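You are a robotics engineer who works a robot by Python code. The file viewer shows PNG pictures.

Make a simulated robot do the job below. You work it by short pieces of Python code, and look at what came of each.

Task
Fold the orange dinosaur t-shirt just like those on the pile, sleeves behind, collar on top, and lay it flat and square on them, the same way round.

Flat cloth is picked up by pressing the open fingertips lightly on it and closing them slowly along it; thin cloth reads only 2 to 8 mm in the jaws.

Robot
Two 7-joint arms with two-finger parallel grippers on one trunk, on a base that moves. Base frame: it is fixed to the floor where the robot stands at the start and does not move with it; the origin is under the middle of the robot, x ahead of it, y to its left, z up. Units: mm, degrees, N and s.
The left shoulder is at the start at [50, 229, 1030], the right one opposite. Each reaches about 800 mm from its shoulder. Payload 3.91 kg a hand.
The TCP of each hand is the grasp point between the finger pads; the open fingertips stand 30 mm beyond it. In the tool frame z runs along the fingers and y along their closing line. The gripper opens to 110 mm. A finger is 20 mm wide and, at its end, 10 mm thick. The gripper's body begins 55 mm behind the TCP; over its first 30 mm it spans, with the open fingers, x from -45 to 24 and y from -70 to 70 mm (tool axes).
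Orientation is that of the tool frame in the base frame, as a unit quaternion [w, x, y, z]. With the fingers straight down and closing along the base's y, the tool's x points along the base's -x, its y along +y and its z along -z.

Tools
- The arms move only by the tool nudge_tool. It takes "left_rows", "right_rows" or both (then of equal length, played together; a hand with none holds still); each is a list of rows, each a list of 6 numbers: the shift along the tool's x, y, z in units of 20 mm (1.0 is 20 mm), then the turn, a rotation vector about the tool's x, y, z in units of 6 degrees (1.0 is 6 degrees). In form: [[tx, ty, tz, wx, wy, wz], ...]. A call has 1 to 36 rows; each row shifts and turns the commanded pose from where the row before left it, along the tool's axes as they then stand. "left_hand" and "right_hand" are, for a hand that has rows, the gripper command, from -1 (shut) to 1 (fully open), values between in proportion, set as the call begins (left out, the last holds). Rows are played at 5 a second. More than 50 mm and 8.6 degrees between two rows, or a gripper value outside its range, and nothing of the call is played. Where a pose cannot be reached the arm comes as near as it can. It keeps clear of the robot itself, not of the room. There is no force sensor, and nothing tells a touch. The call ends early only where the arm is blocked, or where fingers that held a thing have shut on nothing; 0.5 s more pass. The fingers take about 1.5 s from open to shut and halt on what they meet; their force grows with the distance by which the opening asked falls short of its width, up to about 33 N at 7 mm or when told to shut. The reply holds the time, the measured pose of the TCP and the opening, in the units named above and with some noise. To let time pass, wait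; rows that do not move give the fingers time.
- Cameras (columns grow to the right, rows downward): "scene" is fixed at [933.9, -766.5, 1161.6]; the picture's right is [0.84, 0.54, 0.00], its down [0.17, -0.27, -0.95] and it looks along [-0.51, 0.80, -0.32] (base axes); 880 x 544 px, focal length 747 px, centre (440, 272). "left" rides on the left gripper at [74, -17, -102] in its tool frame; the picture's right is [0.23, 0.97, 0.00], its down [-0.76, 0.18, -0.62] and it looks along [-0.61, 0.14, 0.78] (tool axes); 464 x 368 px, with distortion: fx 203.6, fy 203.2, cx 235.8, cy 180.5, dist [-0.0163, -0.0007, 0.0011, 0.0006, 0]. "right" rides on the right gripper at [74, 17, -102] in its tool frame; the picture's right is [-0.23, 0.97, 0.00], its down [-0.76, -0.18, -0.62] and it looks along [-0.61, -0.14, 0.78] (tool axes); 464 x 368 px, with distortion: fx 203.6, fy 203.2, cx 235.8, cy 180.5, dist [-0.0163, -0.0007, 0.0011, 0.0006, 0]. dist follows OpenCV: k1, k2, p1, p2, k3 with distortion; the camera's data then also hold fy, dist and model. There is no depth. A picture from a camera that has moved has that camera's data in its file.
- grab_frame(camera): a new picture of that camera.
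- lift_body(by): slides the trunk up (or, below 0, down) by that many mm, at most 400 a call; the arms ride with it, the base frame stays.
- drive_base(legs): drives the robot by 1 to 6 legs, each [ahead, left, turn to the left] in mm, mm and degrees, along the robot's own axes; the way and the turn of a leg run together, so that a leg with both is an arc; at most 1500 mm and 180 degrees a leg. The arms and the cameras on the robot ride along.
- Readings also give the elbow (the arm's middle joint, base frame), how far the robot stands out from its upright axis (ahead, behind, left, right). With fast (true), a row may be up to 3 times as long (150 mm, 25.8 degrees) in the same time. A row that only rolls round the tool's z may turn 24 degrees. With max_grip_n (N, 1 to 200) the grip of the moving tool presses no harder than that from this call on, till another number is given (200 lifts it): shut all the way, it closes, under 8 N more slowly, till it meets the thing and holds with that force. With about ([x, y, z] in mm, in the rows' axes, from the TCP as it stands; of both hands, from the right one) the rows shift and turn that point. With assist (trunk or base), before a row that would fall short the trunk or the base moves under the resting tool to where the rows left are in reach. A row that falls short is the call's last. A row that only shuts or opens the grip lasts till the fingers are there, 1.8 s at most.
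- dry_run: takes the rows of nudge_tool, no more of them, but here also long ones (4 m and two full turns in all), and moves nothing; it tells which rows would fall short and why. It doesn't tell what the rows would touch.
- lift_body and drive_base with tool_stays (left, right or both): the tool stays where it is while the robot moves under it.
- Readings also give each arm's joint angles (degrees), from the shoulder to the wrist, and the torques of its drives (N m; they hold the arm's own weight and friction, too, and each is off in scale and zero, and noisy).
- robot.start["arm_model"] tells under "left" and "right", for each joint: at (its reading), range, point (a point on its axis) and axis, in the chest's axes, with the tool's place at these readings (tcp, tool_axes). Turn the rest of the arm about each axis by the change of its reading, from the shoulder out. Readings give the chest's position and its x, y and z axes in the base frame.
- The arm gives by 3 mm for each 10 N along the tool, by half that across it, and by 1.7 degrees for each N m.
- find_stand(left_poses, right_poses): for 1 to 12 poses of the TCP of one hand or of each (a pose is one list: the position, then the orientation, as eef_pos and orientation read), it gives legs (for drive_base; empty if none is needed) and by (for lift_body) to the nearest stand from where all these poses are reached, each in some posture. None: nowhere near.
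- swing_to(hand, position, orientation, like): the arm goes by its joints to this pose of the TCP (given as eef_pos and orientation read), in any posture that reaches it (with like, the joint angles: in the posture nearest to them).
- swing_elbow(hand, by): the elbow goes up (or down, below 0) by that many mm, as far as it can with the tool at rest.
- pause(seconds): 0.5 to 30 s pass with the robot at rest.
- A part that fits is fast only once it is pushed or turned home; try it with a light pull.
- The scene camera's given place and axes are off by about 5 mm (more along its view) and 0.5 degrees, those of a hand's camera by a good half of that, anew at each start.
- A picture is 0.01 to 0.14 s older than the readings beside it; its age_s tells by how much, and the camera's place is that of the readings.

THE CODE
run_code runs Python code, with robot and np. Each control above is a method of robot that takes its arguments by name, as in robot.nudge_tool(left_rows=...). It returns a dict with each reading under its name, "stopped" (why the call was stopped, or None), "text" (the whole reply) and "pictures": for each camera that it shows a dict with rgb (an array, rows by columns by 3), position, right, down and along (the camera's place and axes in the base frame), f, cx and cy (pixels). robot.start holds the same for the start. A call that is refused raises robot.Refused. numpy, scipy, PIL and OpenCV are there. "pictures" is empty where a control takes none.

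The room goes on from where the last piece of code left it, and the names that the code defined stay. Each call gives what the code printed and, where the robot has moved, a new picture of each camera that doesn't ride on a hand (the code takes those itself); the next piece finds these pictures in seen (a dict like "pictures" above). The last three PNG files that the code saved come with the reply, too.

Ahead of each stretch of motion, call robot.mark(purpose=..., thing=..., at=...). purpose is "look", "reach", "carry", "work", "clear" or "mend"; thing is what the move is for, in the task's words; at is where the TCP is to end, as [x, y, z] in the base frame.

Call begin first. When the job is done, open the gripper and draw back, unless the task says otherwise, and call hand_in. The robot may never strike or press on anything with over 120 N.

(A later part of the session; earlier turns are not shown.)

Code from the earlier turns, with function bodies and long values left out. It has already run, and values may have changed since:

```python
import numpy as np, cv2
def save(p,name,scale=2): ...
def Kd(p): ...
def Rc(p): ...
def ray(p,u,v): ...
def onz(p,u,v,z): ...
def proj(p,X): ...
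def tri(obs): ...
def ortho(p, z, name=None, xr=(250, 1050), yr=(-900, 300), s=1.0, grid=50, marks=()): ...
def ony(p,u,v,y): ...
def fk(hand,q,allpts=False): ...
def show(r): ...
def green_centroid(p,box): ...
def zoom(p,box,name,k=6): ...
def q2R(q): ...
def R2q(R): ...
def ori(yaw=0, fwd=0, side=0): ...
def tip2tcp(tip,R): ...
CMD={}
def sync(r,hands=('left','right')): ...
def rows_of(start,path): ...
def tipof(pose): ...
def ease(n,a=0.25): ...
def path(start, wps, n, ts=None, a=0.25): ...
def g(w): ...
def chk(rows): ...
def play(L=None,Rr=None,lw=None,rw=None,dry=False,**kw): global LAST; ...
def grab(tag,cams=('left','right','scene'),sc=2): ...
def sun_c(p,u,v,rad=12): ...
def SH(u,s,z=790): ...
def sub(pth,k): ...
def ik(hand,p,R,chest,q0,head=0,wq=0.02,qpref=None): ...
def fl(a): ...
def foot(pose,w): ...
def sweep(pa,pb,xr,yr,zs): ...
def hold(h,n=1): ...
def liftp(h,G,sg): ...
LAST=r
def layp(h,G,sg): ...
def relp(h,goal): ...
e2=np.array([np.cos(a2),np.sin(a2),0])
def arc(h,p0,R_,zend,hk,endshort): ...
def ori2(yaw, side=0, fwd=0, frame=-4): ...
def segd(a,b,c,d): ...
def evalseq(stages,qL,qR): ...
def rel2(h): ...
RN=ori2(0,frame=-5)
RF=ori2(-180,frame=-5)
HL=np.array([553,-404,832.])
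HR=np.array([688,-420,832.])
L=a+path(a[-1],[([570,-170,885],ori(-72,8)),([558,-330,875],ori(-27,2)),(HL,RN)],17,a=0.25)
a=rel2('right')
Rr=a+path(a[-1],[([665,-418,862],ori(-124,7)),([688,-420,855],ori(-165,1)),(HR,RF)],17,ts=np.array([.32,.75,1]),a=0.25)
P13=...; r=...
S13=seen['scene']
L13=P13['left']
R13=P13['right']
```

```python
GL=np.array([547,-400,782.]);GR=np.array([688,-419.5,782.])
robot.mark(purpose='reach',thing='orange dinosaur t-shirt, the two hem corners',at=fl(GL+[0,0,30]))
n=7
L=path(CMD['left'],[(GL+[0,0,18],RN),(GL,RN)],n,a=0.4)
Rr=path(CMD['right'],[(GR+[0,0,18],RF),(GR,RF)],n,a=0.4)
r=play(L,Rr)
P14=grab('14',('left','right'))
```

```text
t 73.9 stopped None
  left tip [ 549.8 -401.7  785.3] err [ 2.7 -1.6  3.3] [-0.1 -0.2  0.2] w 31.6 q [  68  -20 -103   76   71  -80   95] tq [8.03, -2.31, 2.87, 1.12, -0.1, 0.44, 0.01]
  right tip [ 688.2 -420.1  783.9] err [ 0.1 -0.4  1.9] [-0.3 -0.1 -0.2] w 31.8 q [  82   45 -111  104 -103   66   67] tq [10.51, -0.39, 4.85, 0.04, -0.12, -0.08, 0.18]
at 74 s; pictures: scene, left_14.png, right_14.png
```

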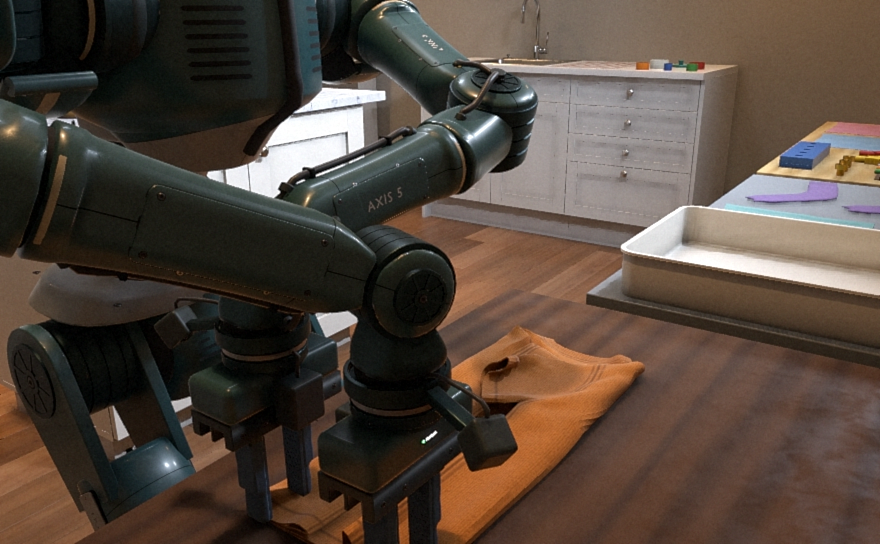

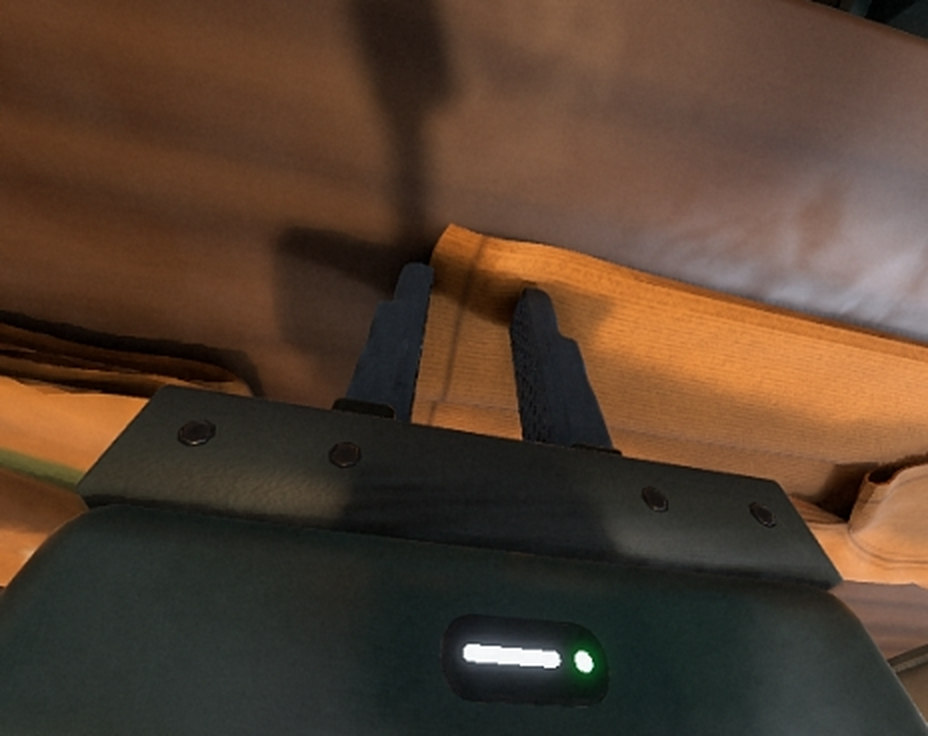

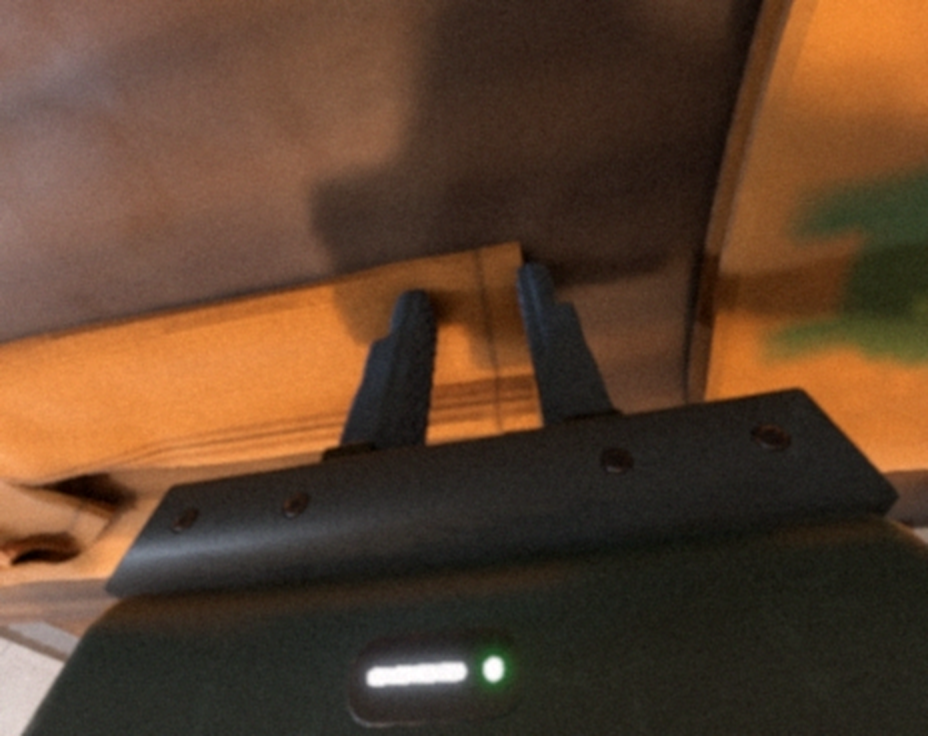

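```python
for w in [19,0]:
    r=play(hold('left',2),hold('right',2),lw=w,rw=w)
P15=grab('15',('left','right'))
zoom(seen['scene'] if False else grab('15s',('scene',),1)['scene'],(200,310,670,544),'z.png',3)
P15b=P15; save(P15['left'],'left_15.png');save(P15['right'],'right_15.png')
```

```text
t 75.6 stopped None
  left tip [ 549.7 -402.3  785.6] err [ 2.5 -2.1  3.6] [-0.5 -0.3 -0.2] w 17.5 q [  68  -20 -103   77   71  -80   95] tq [7.6, -1.85, 2.11, 0.43, 0.04, -0.15, -0.04]
  right tip [ 688.  -419.8  784. ] err [ 0.  -0.2  2. ] [-0.2  0.  -0. ] w 18.9 q [  82   45 -111  104 -103   66   67] tq [10.42, 0.09, 4.77, 0.03, -0.03, -0.02, 0.14]
t 81.0 stopped None
  left tip [ 549.9 -401.7  785.6] err [ 2.8 -1.6  3.6] [-0.1 -0.1  0.1] w 8.2 q [  68  -20 -103   76   71  -81   95] tq [7.84, -2.02, 2.48, 0.78, -0.04, 0.21, -0.01]
  right tip [ 688.  -419.6  784.4] err [ 0.1 -0.2  2.4] [ 0.2  0.1 -0. ] w 3.9 q [  82   46 -110  104 -103   66   67] tq [10.83, 0.44, 4.9, -0.5, -0.22, 0.12, 0.17]
at 81 s; pictures: scene, z.png, left_15.png, right_15.png
```

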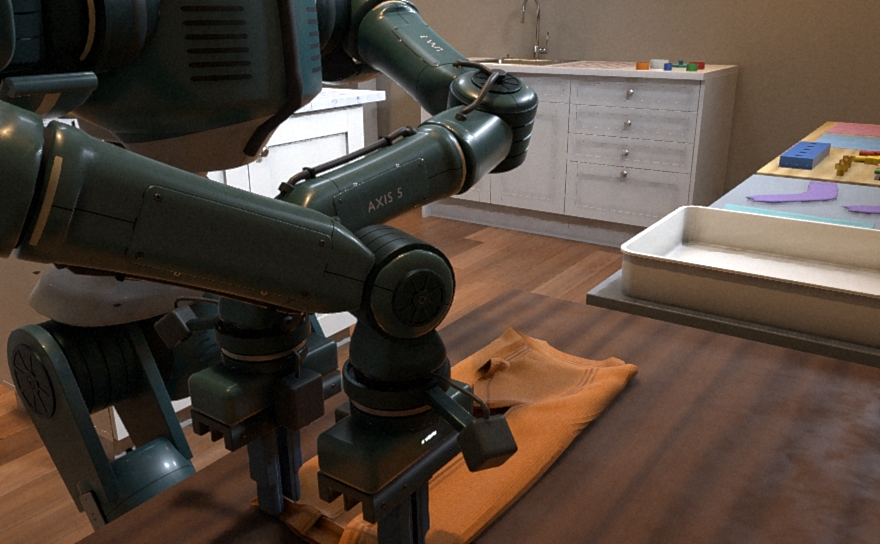

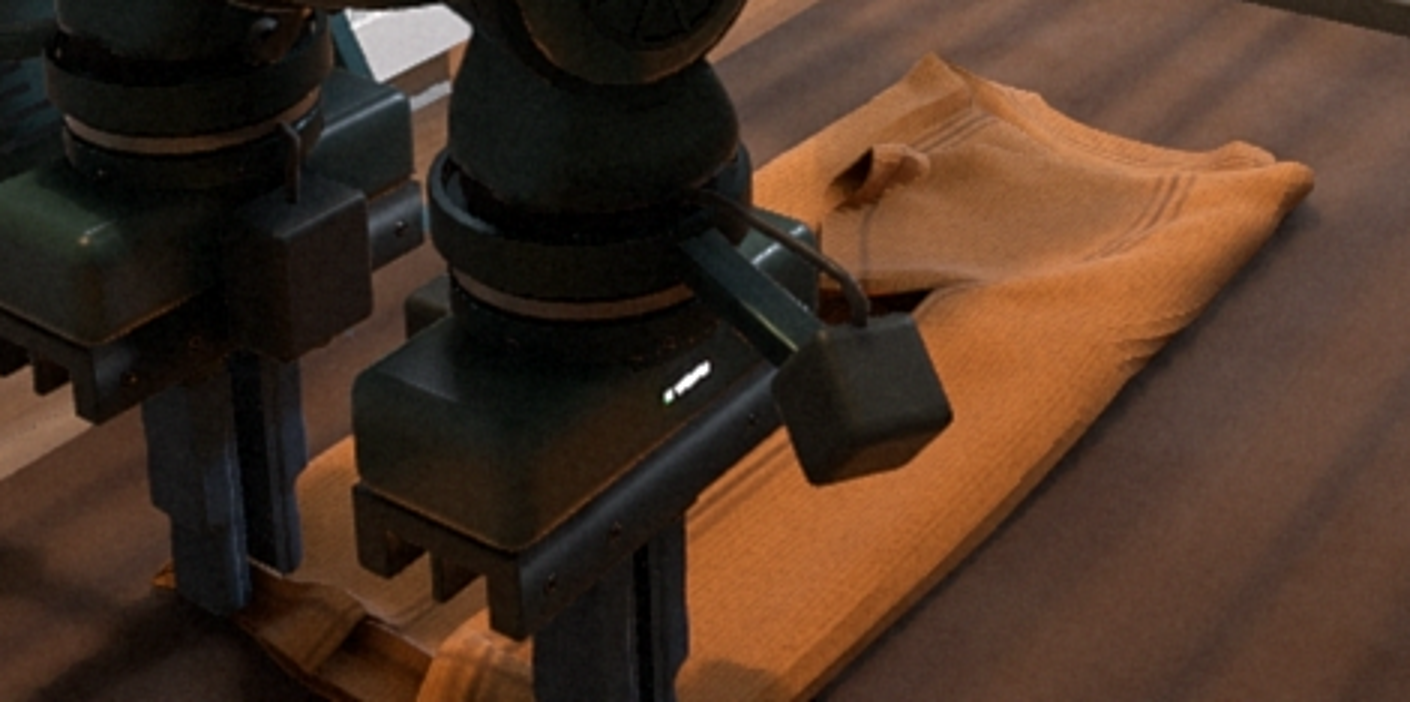

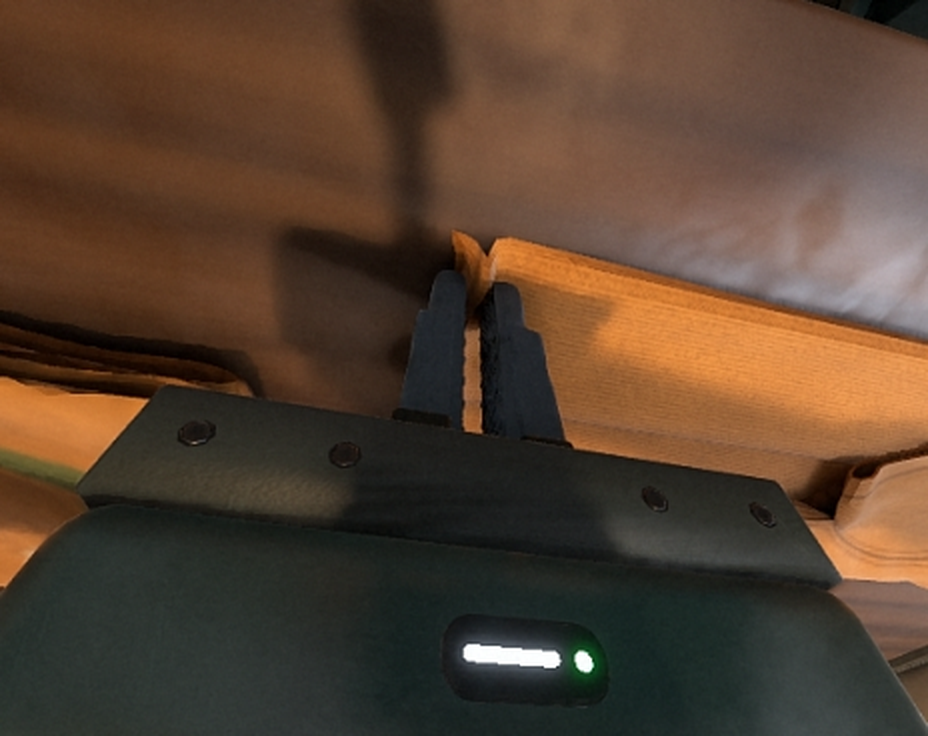

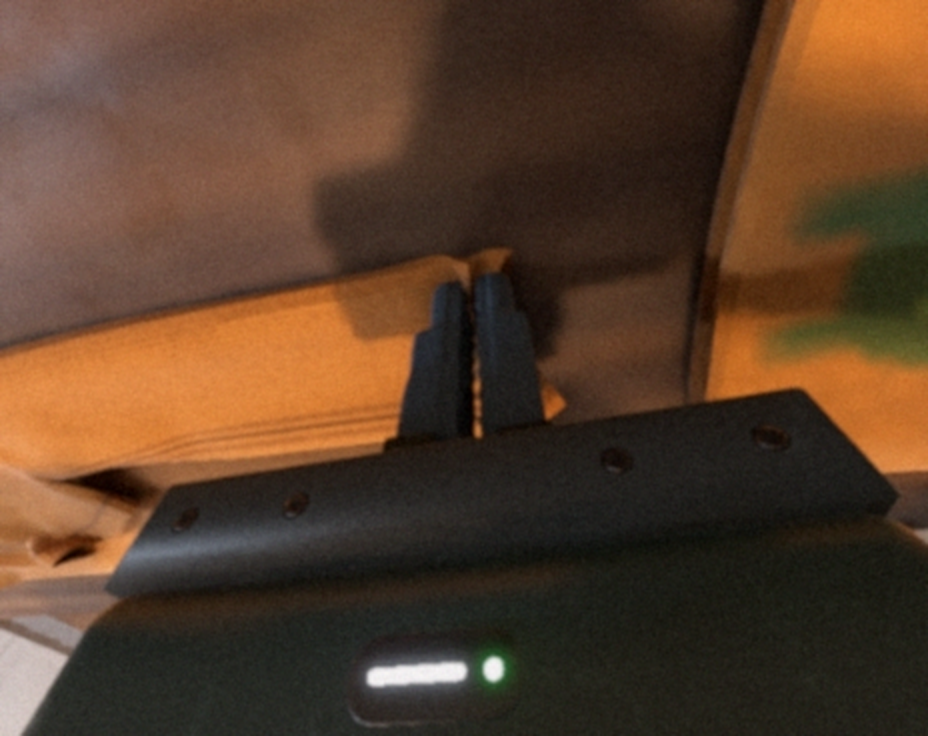

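```python
S15=seen['scene']
for nm,u,v,z in [('near corner',511,328,797),('far neck',612,358,797),('far corner',637,367,800),('dip',585,359,790)]:
    print(nm,onz(S15,u,v,z).round())
a3=np.radians(4.9);e3=np.array([np.sin(a3),np.cos(a3),0])
def hemarc(h,p0,yaw,D,zend,hk,side_end,n=28):
    R_=D/2;c=np.array(p0,float)+R_*e3;w=[];angs=[14,35,60,90,120,145,165,180]
    for ang in angs:
        t=np.radians(ang);f=ang/180
        w.append((c-e3*R_*np.cos(t)*(1-0.04*np.sin(t))+[0,0,hk*np.sin(t)+(zend-p0[2])*f],ori2(yaw,side=12*np.sin(t)*(1-f)+side_end*f,frame=-5)))
    return path(CMD[h],w,n,ts=np.array(angs,float),a=0.22)
for se in [-10,0]:
    L=hemarc('left',[549,-401,785],0,355,812,140,se);Rr=hemarc('right',[688,-419.5,784],-180,355,812,140,se)
    print(tipof(L[-1]),tipof(Rr[-1]))
    L2=L+[(tip2tcp([581,-35,790],RN),RN)];R2_=Rr+[(tip2tcp([720,-48,790],RF),RF)]
    r=play(L2,R2_,dry=True)
```

```text
near corner [547.   8. 797.]
far neck [684.  -8. 797.]
far corner [717. -22. 800.]
dip [654. -13. 790.]
[579.32300771 -47.29741985 812.        ] [718.32300771 -65.79741985 812.        ]
[(np.float64(25.2), np.float64(10.0)), (np.float64(25.2), np.float64(10.0))]
right hand would fall short: row 25, 26, 27, 28, 29 (row 25: joint 2 at its end (1 is at the shoulder); short by 12.0 mm and 0.0 degrees; the last pose is in reach with the trunk moved by -100.0 mm; with assist the robot looks for a place from which the rows are in reach)
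[579.32300771 -47.29741985 812.        ] [718.32300771 -65.79741985 812.        ]
[(np.float64(25.3), np.float64(1.1)), (np.float64(28.3), np.float64(1.1))]
every row is in reach
at 81 s; pictures: scene
```

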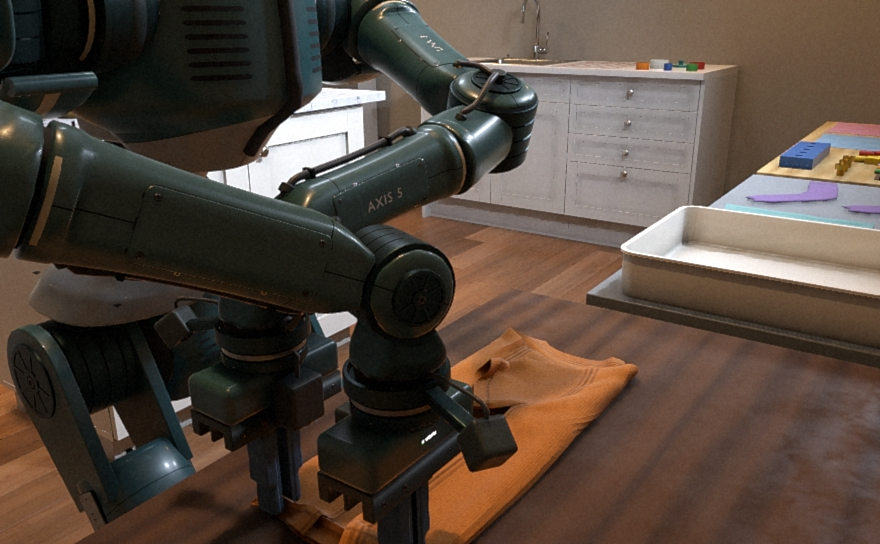

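```python
robot.mark(purpose='work',thing='orange dinosaur t-shirt: fold the hem up to the shoulders',at=fl(L[-1][0]))
r=play(L,Rr)
P16=grab('16',('left','right'))
```

```text
t 86.9 stopped None
  left tip [581.1 -48.3 811.7] err [ 1.7 -1.  -0.3] [-0.  -0.1  0.2] w 7.3 q [ 69  50 -97 128  64 -80  76] tq [9.81, 0.82, 4.81, 2.56, -0.05, -0.07, 0.04]
  right tip [720.5 -66.4 812.5] err [ 2.  -0.7  0.5] [ 0.1 -0.3 -0.4] w 3.9 q [  80  -18 -106   51  -90   74   75] tq [13.57, -2.35, 4.57, -0.73, -0.18, 0.03, 0.18]
at 88 s; pictures: scene, left_16.png, right_16.png
```

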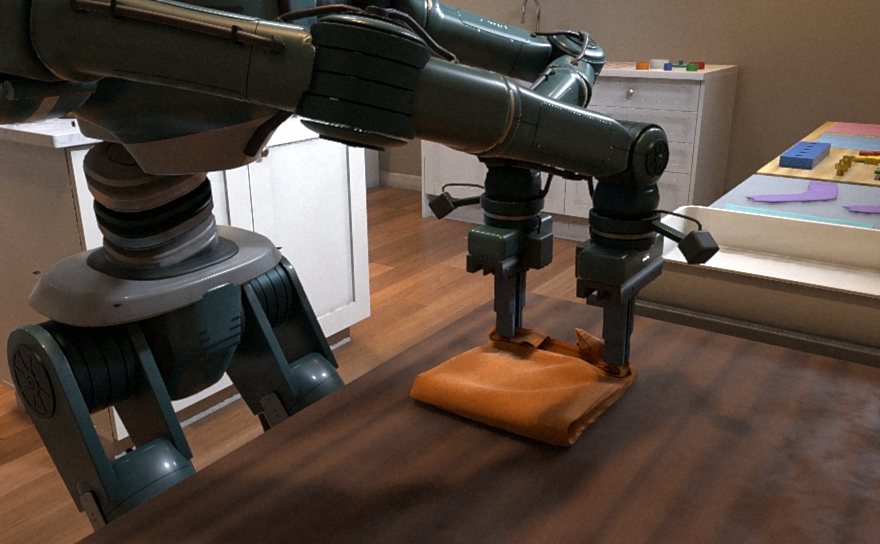

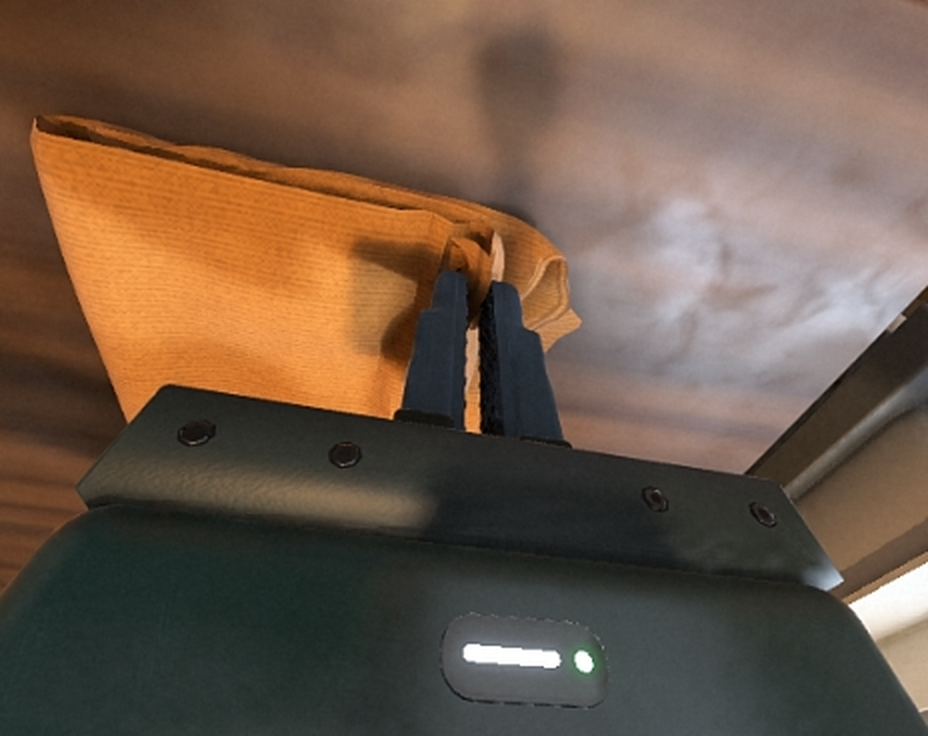

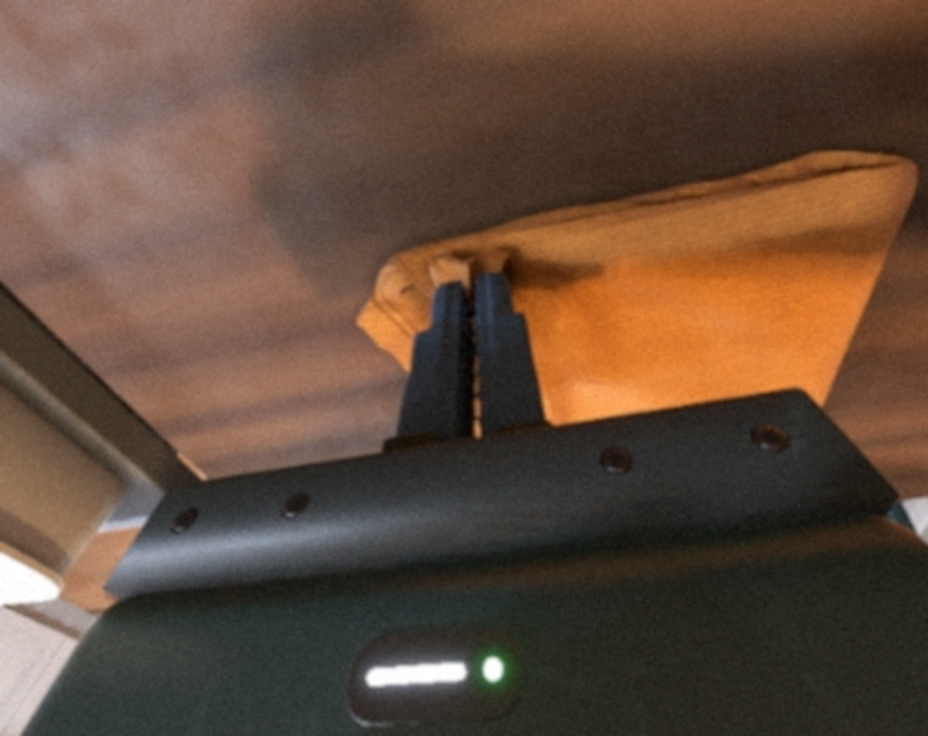

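```python
S16=seen['scene'];L16=P16['left'];R16=P16['right']
zoom(S16,(400,300,660,460),'z.png',5)
ortho(L16,792,'o_left.png',xr=(500,780),yr=(-270,50),s=3.5)
ortho(R16,792,'o_right.png',xr=(500,780),yr=(-270,50),s=3.5)
```

```text
at 88 s; pictures: z.png, o_left.png, o_right.png
```

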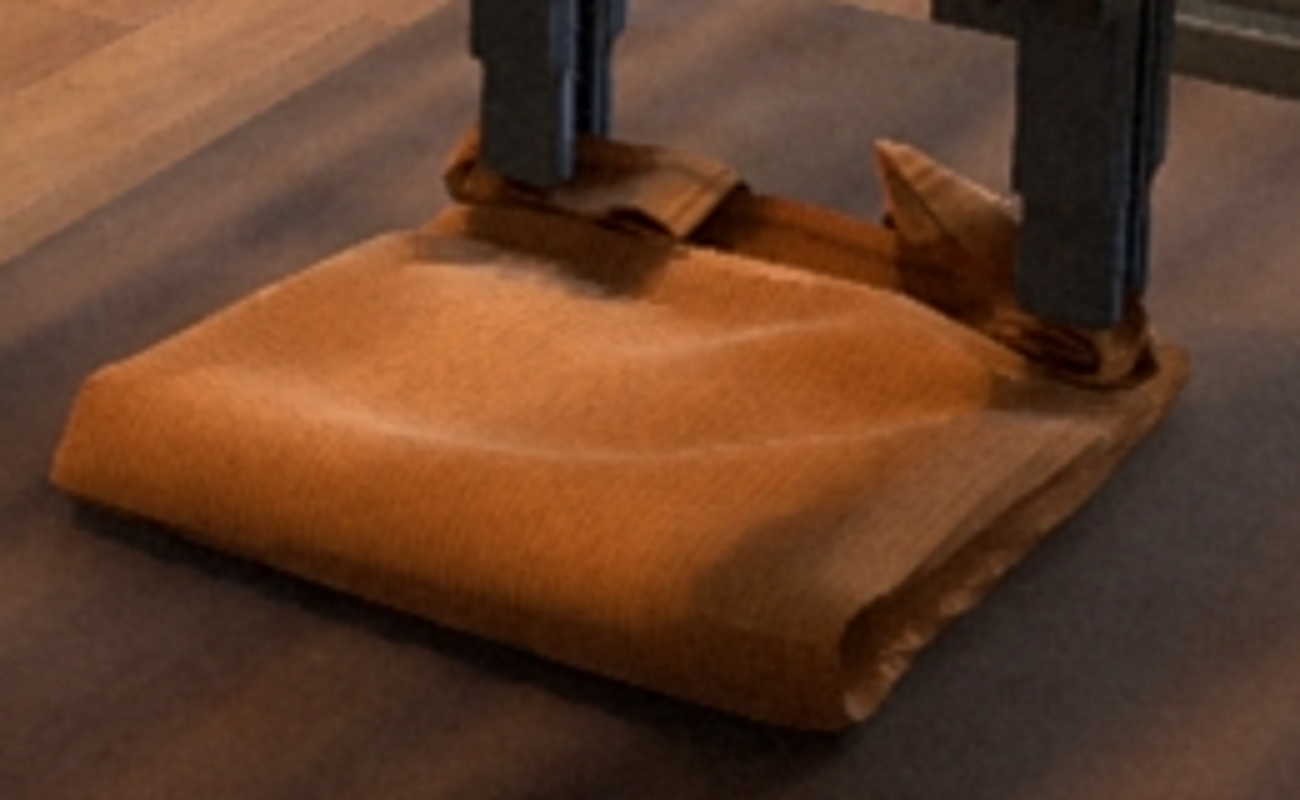

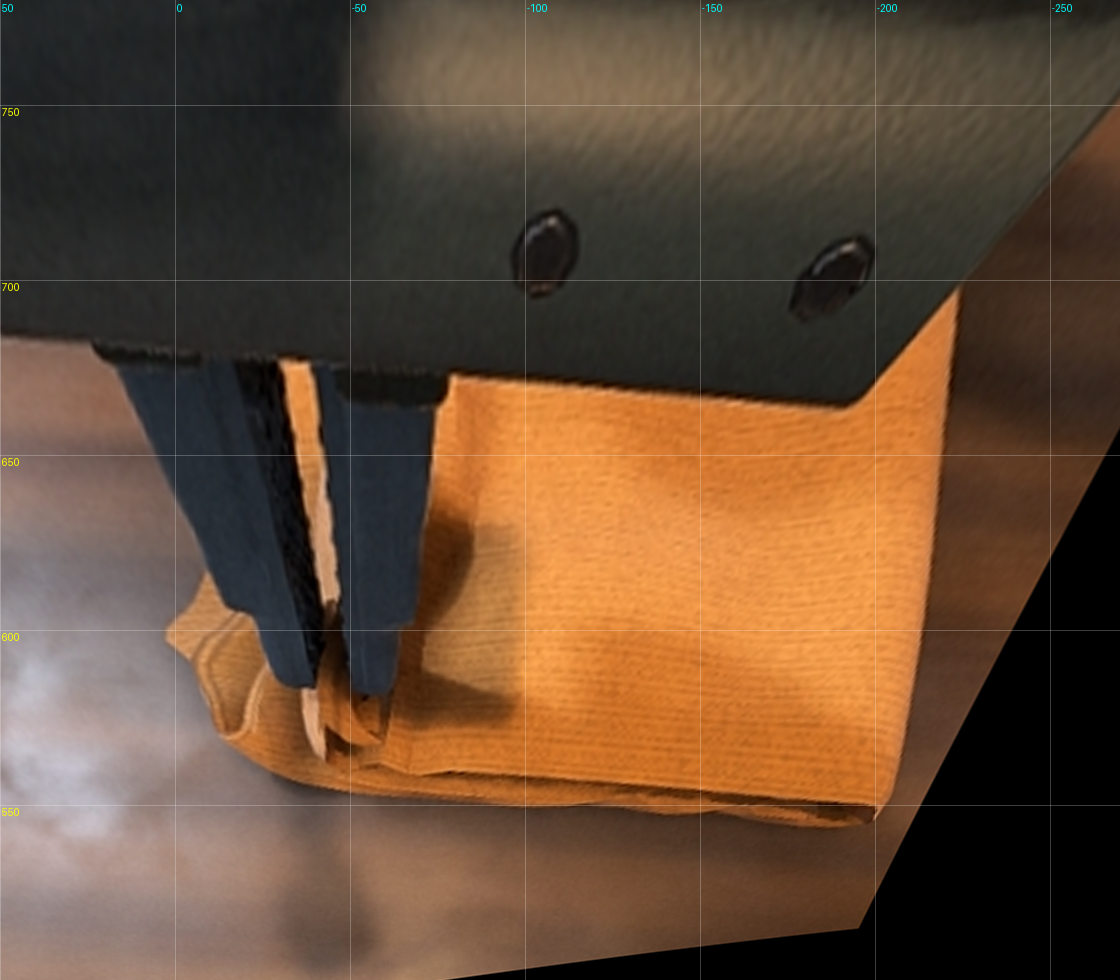

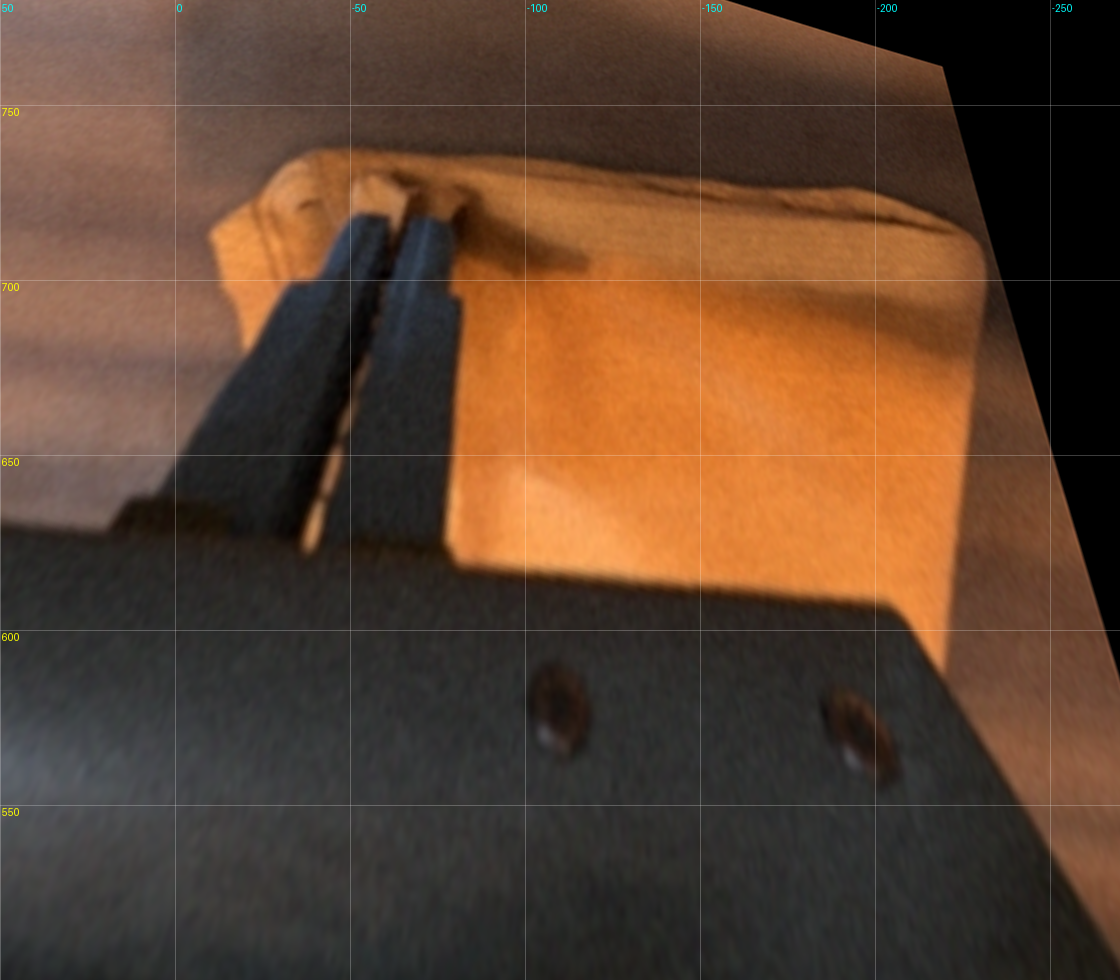

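```python
def sweep3(h,yaw):
    t=tipof(CMD[h]).copy()
    return path(CMD[h],[(t+6*e3+[0,0,-2],ori2(yaw,3,frame=-5)),(t+24*e3+[0,0,-4],ori2(yaw,9,frame=-5)),(t+42*e3+[0,0,-3],ori2(yaw,13,frame=-5)),(t+44*e3+[0,0,14],ori2(yaw,12,frame=-5))],12,ts=np.array([.22,.52,.82,1]),a=0.15)
L=sweep3('left',0);Rr=sweep3('right',-180)
r=play(L,Rr,dry=True)
if 'every row is in reach' in r['text']:
    robot.mark(purpose='work',thing='orange dinosaur t-shirt: let go of the hem and smooth it onto the shoulders',at=fl(L[-1][0]))
    r=play(L,Rr,lw=19,rw=17)
    P17=grab('17',('left','right'))
    zoom(grab('17s',('scene',),1)['scene'],(400,290,680,460),'z.png',5);save(P17['left'],'left_17.png');save(P17['right'],'right_17.png')
```

```text
[(np.float64(9.5), np.float64(1.9)), (np.float64(9.5), np.float64(1.9))]
every row is in reach
t 91.6 stopped None
  left tip [584.6  -4.5 825.7] err [ 1.5 -1.2 -0.3] [ 0.3 -0.2  0. ] w 19.4 q [  73   50 -100  129   64  -92   78] tq [9.85, 0.96, 4.76, 2.0, -0.14, -0.18, -0.02]
  right tip [724.1 -22.1 827.2] err [ 2.1 -0.   1.3] [-0.2  0.1 -0.3] w 16.8 q [  79  -17 -101   52  -90   66   74] tq [13.72, -1.78, 4.9, -0.53, -0.18, -0.24, 0.17]
at 92 s; pictures: scene, z.png, left_17.png, right_17.png
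```

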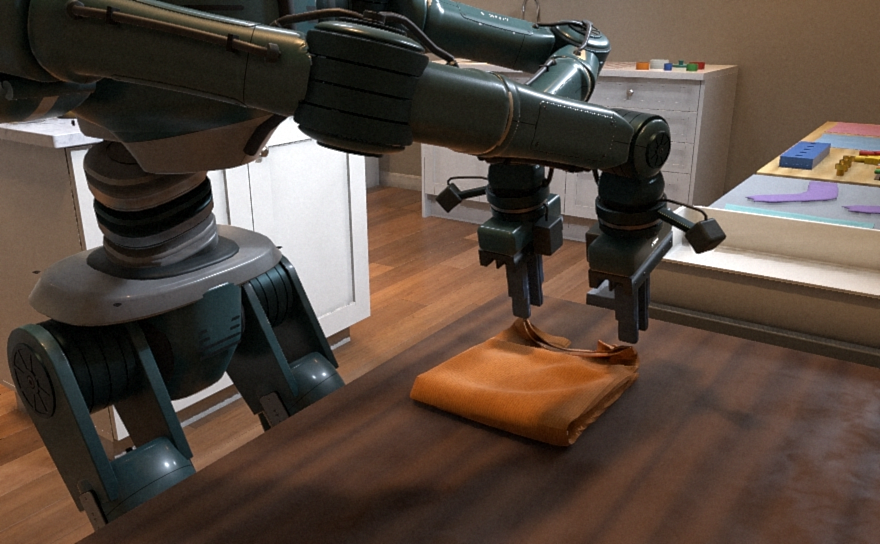

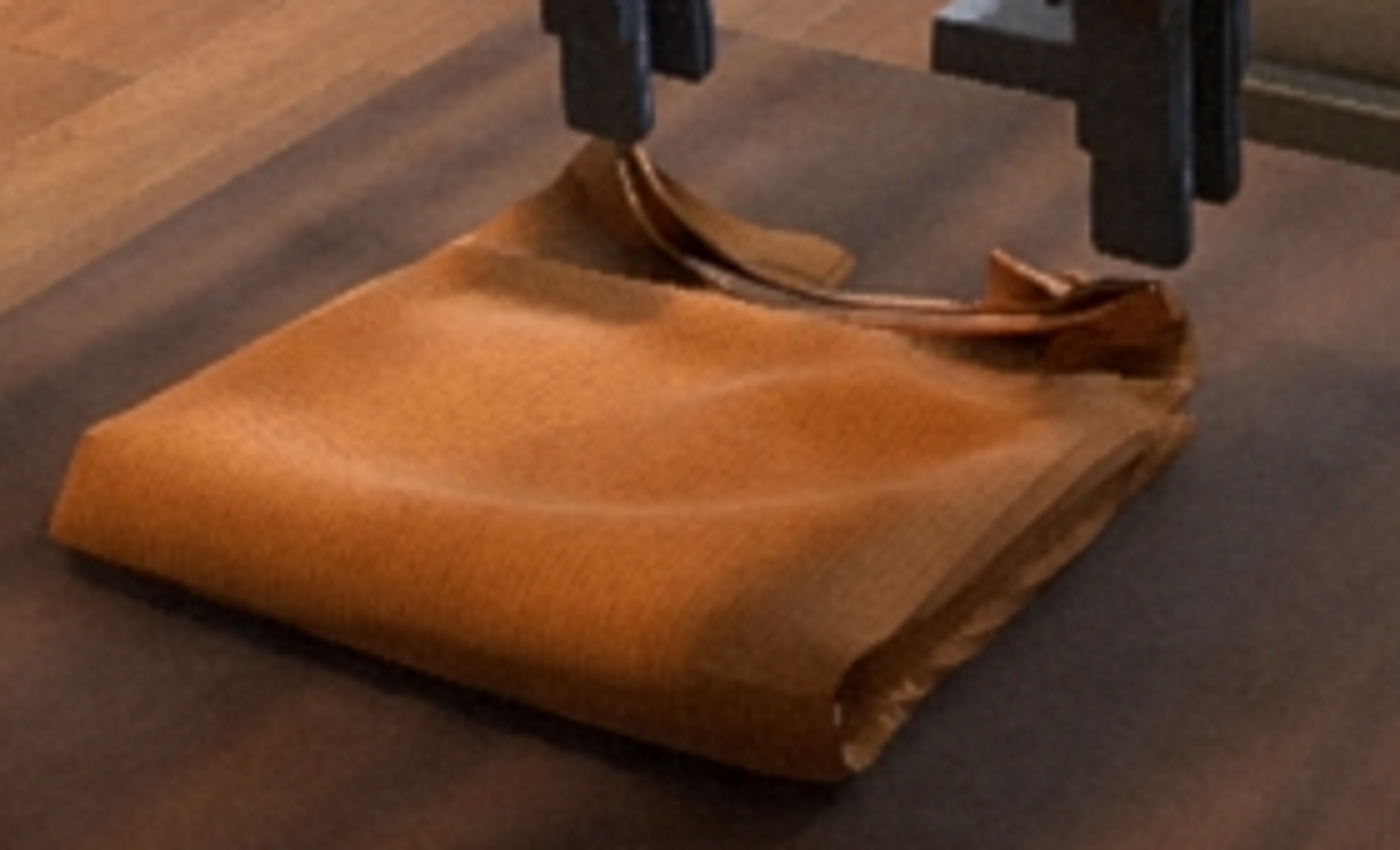

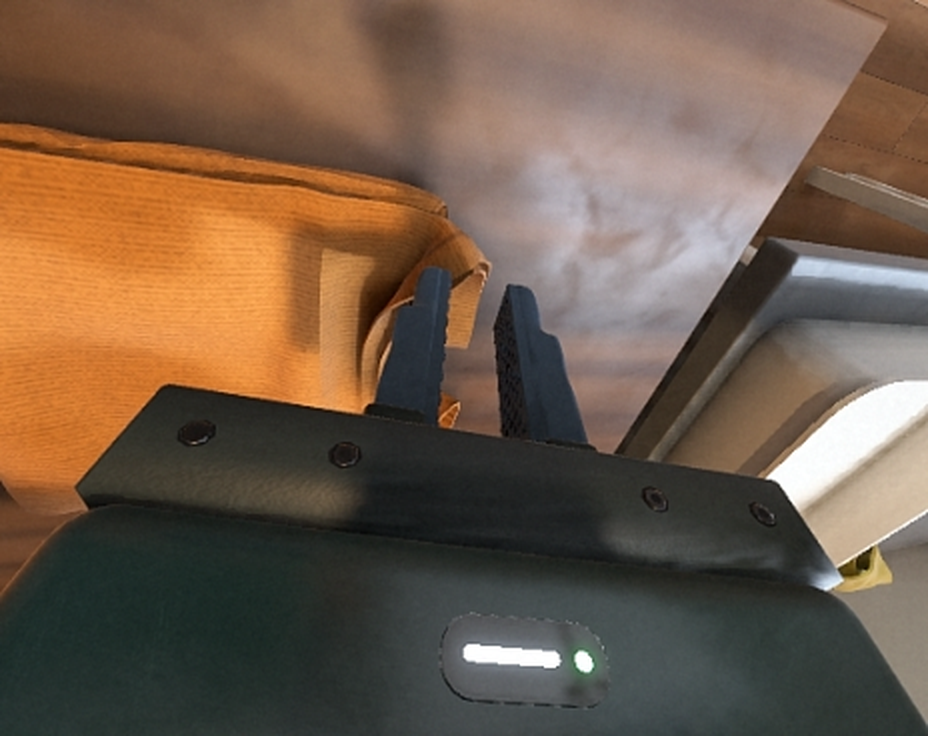

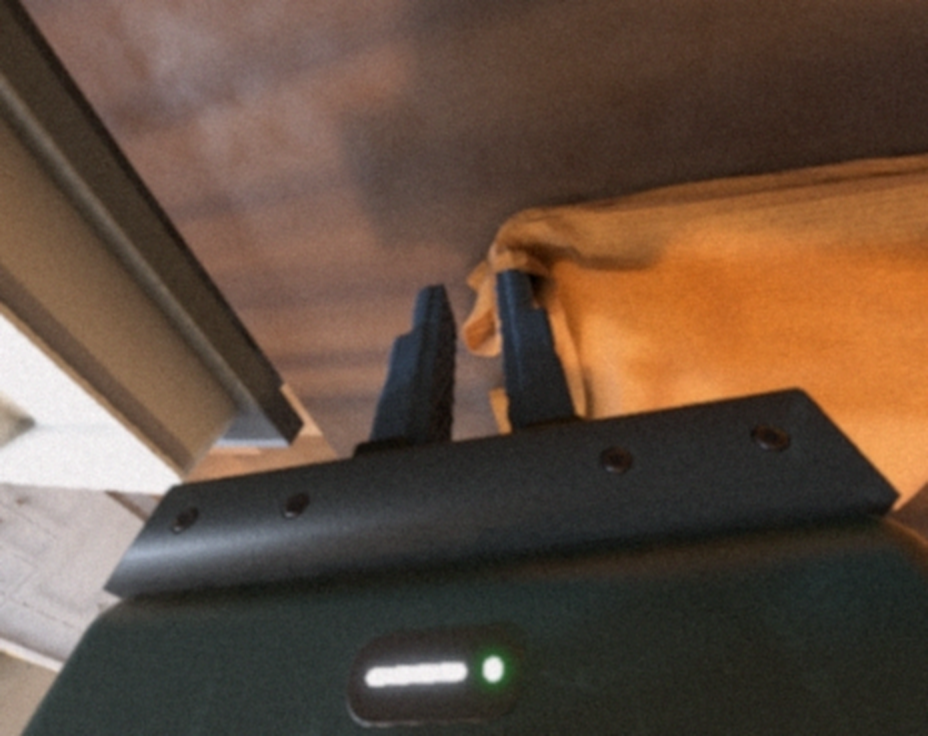

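```python
S17=seen['scene'];L17=P17['left'];R17=P17['right']
def meas(h,r=None):
    r=r or LAST; return (np.array(r[h+'_eef_pos'],float),q2R(r[h+'_orientation']))
def fingertips(h):
    p,R=meas(h);w=LAST[h+'_grip_width'];t=p+30*R[:,2]
    return sorted([t+s*(w/2+5)*R[:,1] for s in(-1,1)],key=lambda a:a[1])
obs={'left':[(606,140),(683,76)],'right':[(1143,260),(1213,197)]}
offs=[]
for h in obs:
    for X,(u,v) in zip(fingertips(h),obs[h]):
        uv=proj(S17,X)[0];o=np.array([400+u/5-.4,290+v/5-.4]);offs.append(o-uv);print(h,X.round(1),uv.round(1),o.round(1))
off=np.mean(offs,0);print(off)
def Sfix(p):
    q=dict(p);q['cx']=p['cx']+off[0];q['cy']=p['cy']+off[1];return q
Sx=Sfix(S17)
Z=lambda u,v:(400+u/5-.4,290+v/5-.4)
print('near flap corner',tri([(Sx,*Z(853,262)),(L17,468/2,347/2)]))
print('far flap corner',tri([(Sx,*Z(995,252)),(L17,457/2,402/2),(R17,470/2,345/2)]))
print('near loop',tri([(Sfix(S16),400+62/5,300+450/5),(L16,34/2,135/2)]))
print('far loop',tri([(Sfix(S16),400+835/5,300+670/5),(R16,917/2,170/2)]))
for nm,u,v in [('near loop bottom',52,535),('far loop bottom',850,775)]: print(nm,onz(Sx,*Z(u,v),787).round())
for nm,u,v,x in [('near loop top',90,432,552),('far loop top',860,665,715),('near hem top',630,146,580),('far hem top',1160,283,722)]:
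    r_=ray(Sx,*Z(u,v));o=np.array(Sx['position']);print(nm,(o+r_*(x-o[0])/r_[0]).round())
zoom(L17,(150,80,290,220),'z1.png',7);zoom(R17,(200,80,340,220),'z2.png',7)
```

```text
left [583.4 -18.8 822.6] [528.8 322.1] [520.8 317.6]
left [585.9   9.8 828.8] [541.3 310.1] [536.2 304.8]
right [722.9 -35.1 824.5] [640.1 352.2] [628.2 341.6]
right [725.3  -9.  830. ] [650.4 339.6] [642.2 329. ]
[-8.30364994 -7.76331347]
near flap corner (array([637.01935338,   8.59880713, 789.48836502]), [0.2, 0.2])
far flap corner (array([674.08420098,   4.58600398, 796.21748184]), [5.8, 2.5, 6.3])
near loop (array([ 550.57648333, -199.70978454,  794.75688204]), [0.2, 0.2])
far loop (array([ 721.45016634, -213.41449643,  809.04483757]), [3.5, 3.5])
near loop bottom [ 548. -201.  787.]
far loop bottom [ 722. -197.  787.]
near loop top [ 552. -192.  808.]
far loop top [ 715. -178.  798.]
near hem top [580.   3. 808.]
far hem top [722. -32. 821.]
at 92 s; pictures: z1.png, z2.png
```

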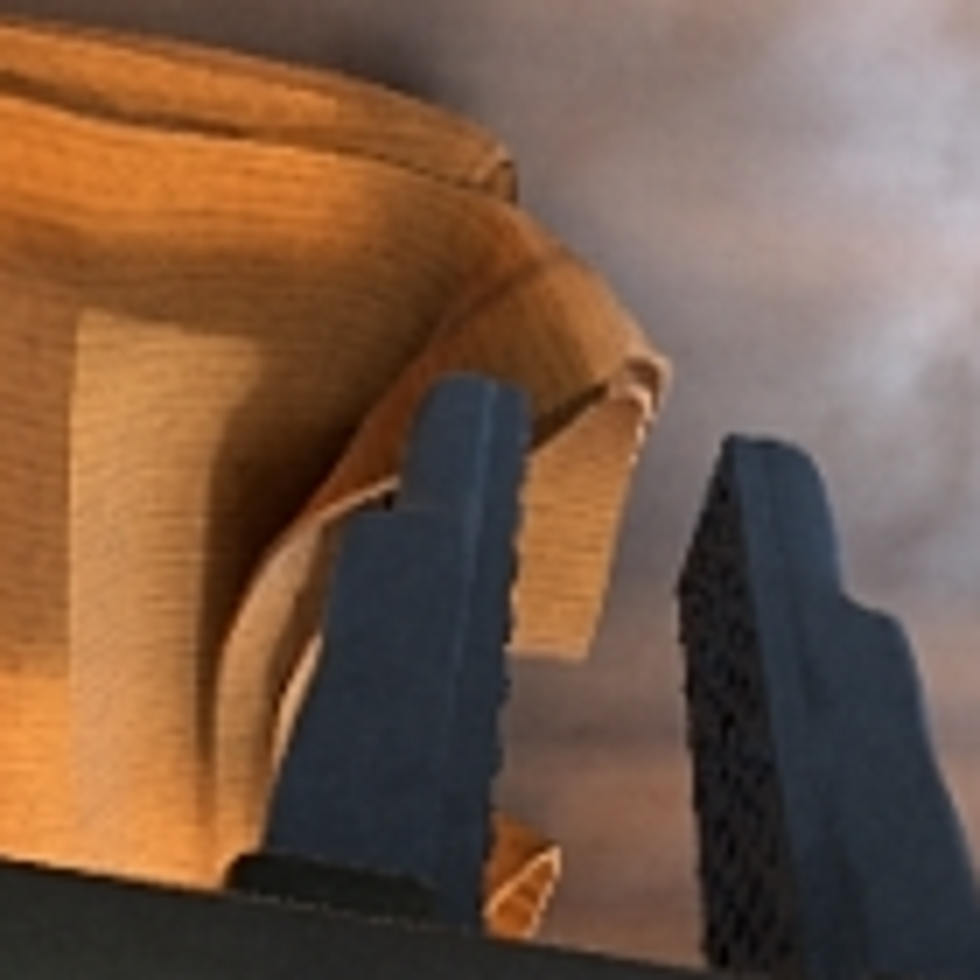

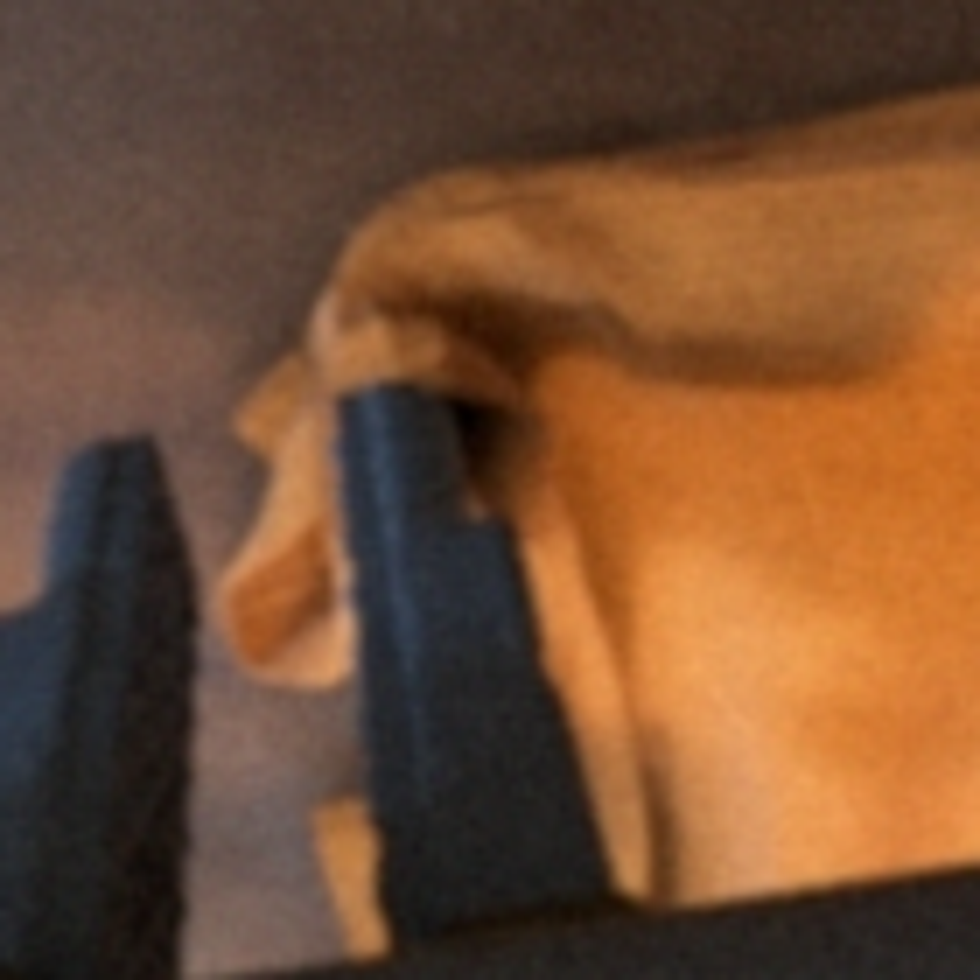

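```python
def pressp(h,yaw,x_end,y_end,zp):
    E=np.array([x_end,y_end,0.]);t=tipof(CMD[h]);V=lambda s:ori2(yaw,s,frame=-5)
    w=[(E-14*e3+[0,0,833],V(9)),(E-42*e3+[0,0,822],V(6)),(E-40*e3+[0,0,804],V(5)),(E-20*e3+[0,0,801],V(5)),(E-3*e3+[0,0,798],V(5)),(E+[0,0,zp],V(4))]
    p=path(CMD[h],w,17,ts=np.array([.18,.38,.52,.68,.84,1]),a=0.12)
    return p+[p[-1]]*3
L=pressp('left',0,588,-17,786);Rr=pressp('right',-180,715,-32,785.5)
r=play(L,Rr,dry=True)
if 'every row is in reach' in r['text']:
    robot.mark(purpose='work',thing='orange dinosaur t-shirt: smooth the hem flat',at=fl(L[-1][0]))
    r=play(L,Rr,lw=0,rw=0)
    P18=grab('18',('left','right'))
    zoom(grab('18s',('scene',),1)['scene'],(400,290,680,460),'z.png',5);save(P18['left'],'left_18.png');save(P18['right'],'right_18.png')
```

```text
[(np.float64(11.9), np.float64(1.1)), (np.float64(11.8), np.float64(1.1))]
every row is in reach
t 96.5 stopped None
  left tip [589.7 -18.8 787.8] err [ 1.5 -1.9  1.8] [ 0.2 -0.4  0.4] w 0.0 q [  67   51 -100  125   60  -80   74] tq [8.67, 1.65, 3.59, 1.69, -0.1, -0.05, 0.0]
  right tip [717.3 -33.  787. ] err [ 2.3 -0.9  1.5] [-0.1 -0.  -0.3] w 0.0 q [  75  -23 -106   41  -91   70   71] tq [12.09, -3.32, 3.58, -0.68, -0.09, -0.12, 0.18]
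at 97 s; pictures: scene, z.png, left_18.png, right_18.png
```

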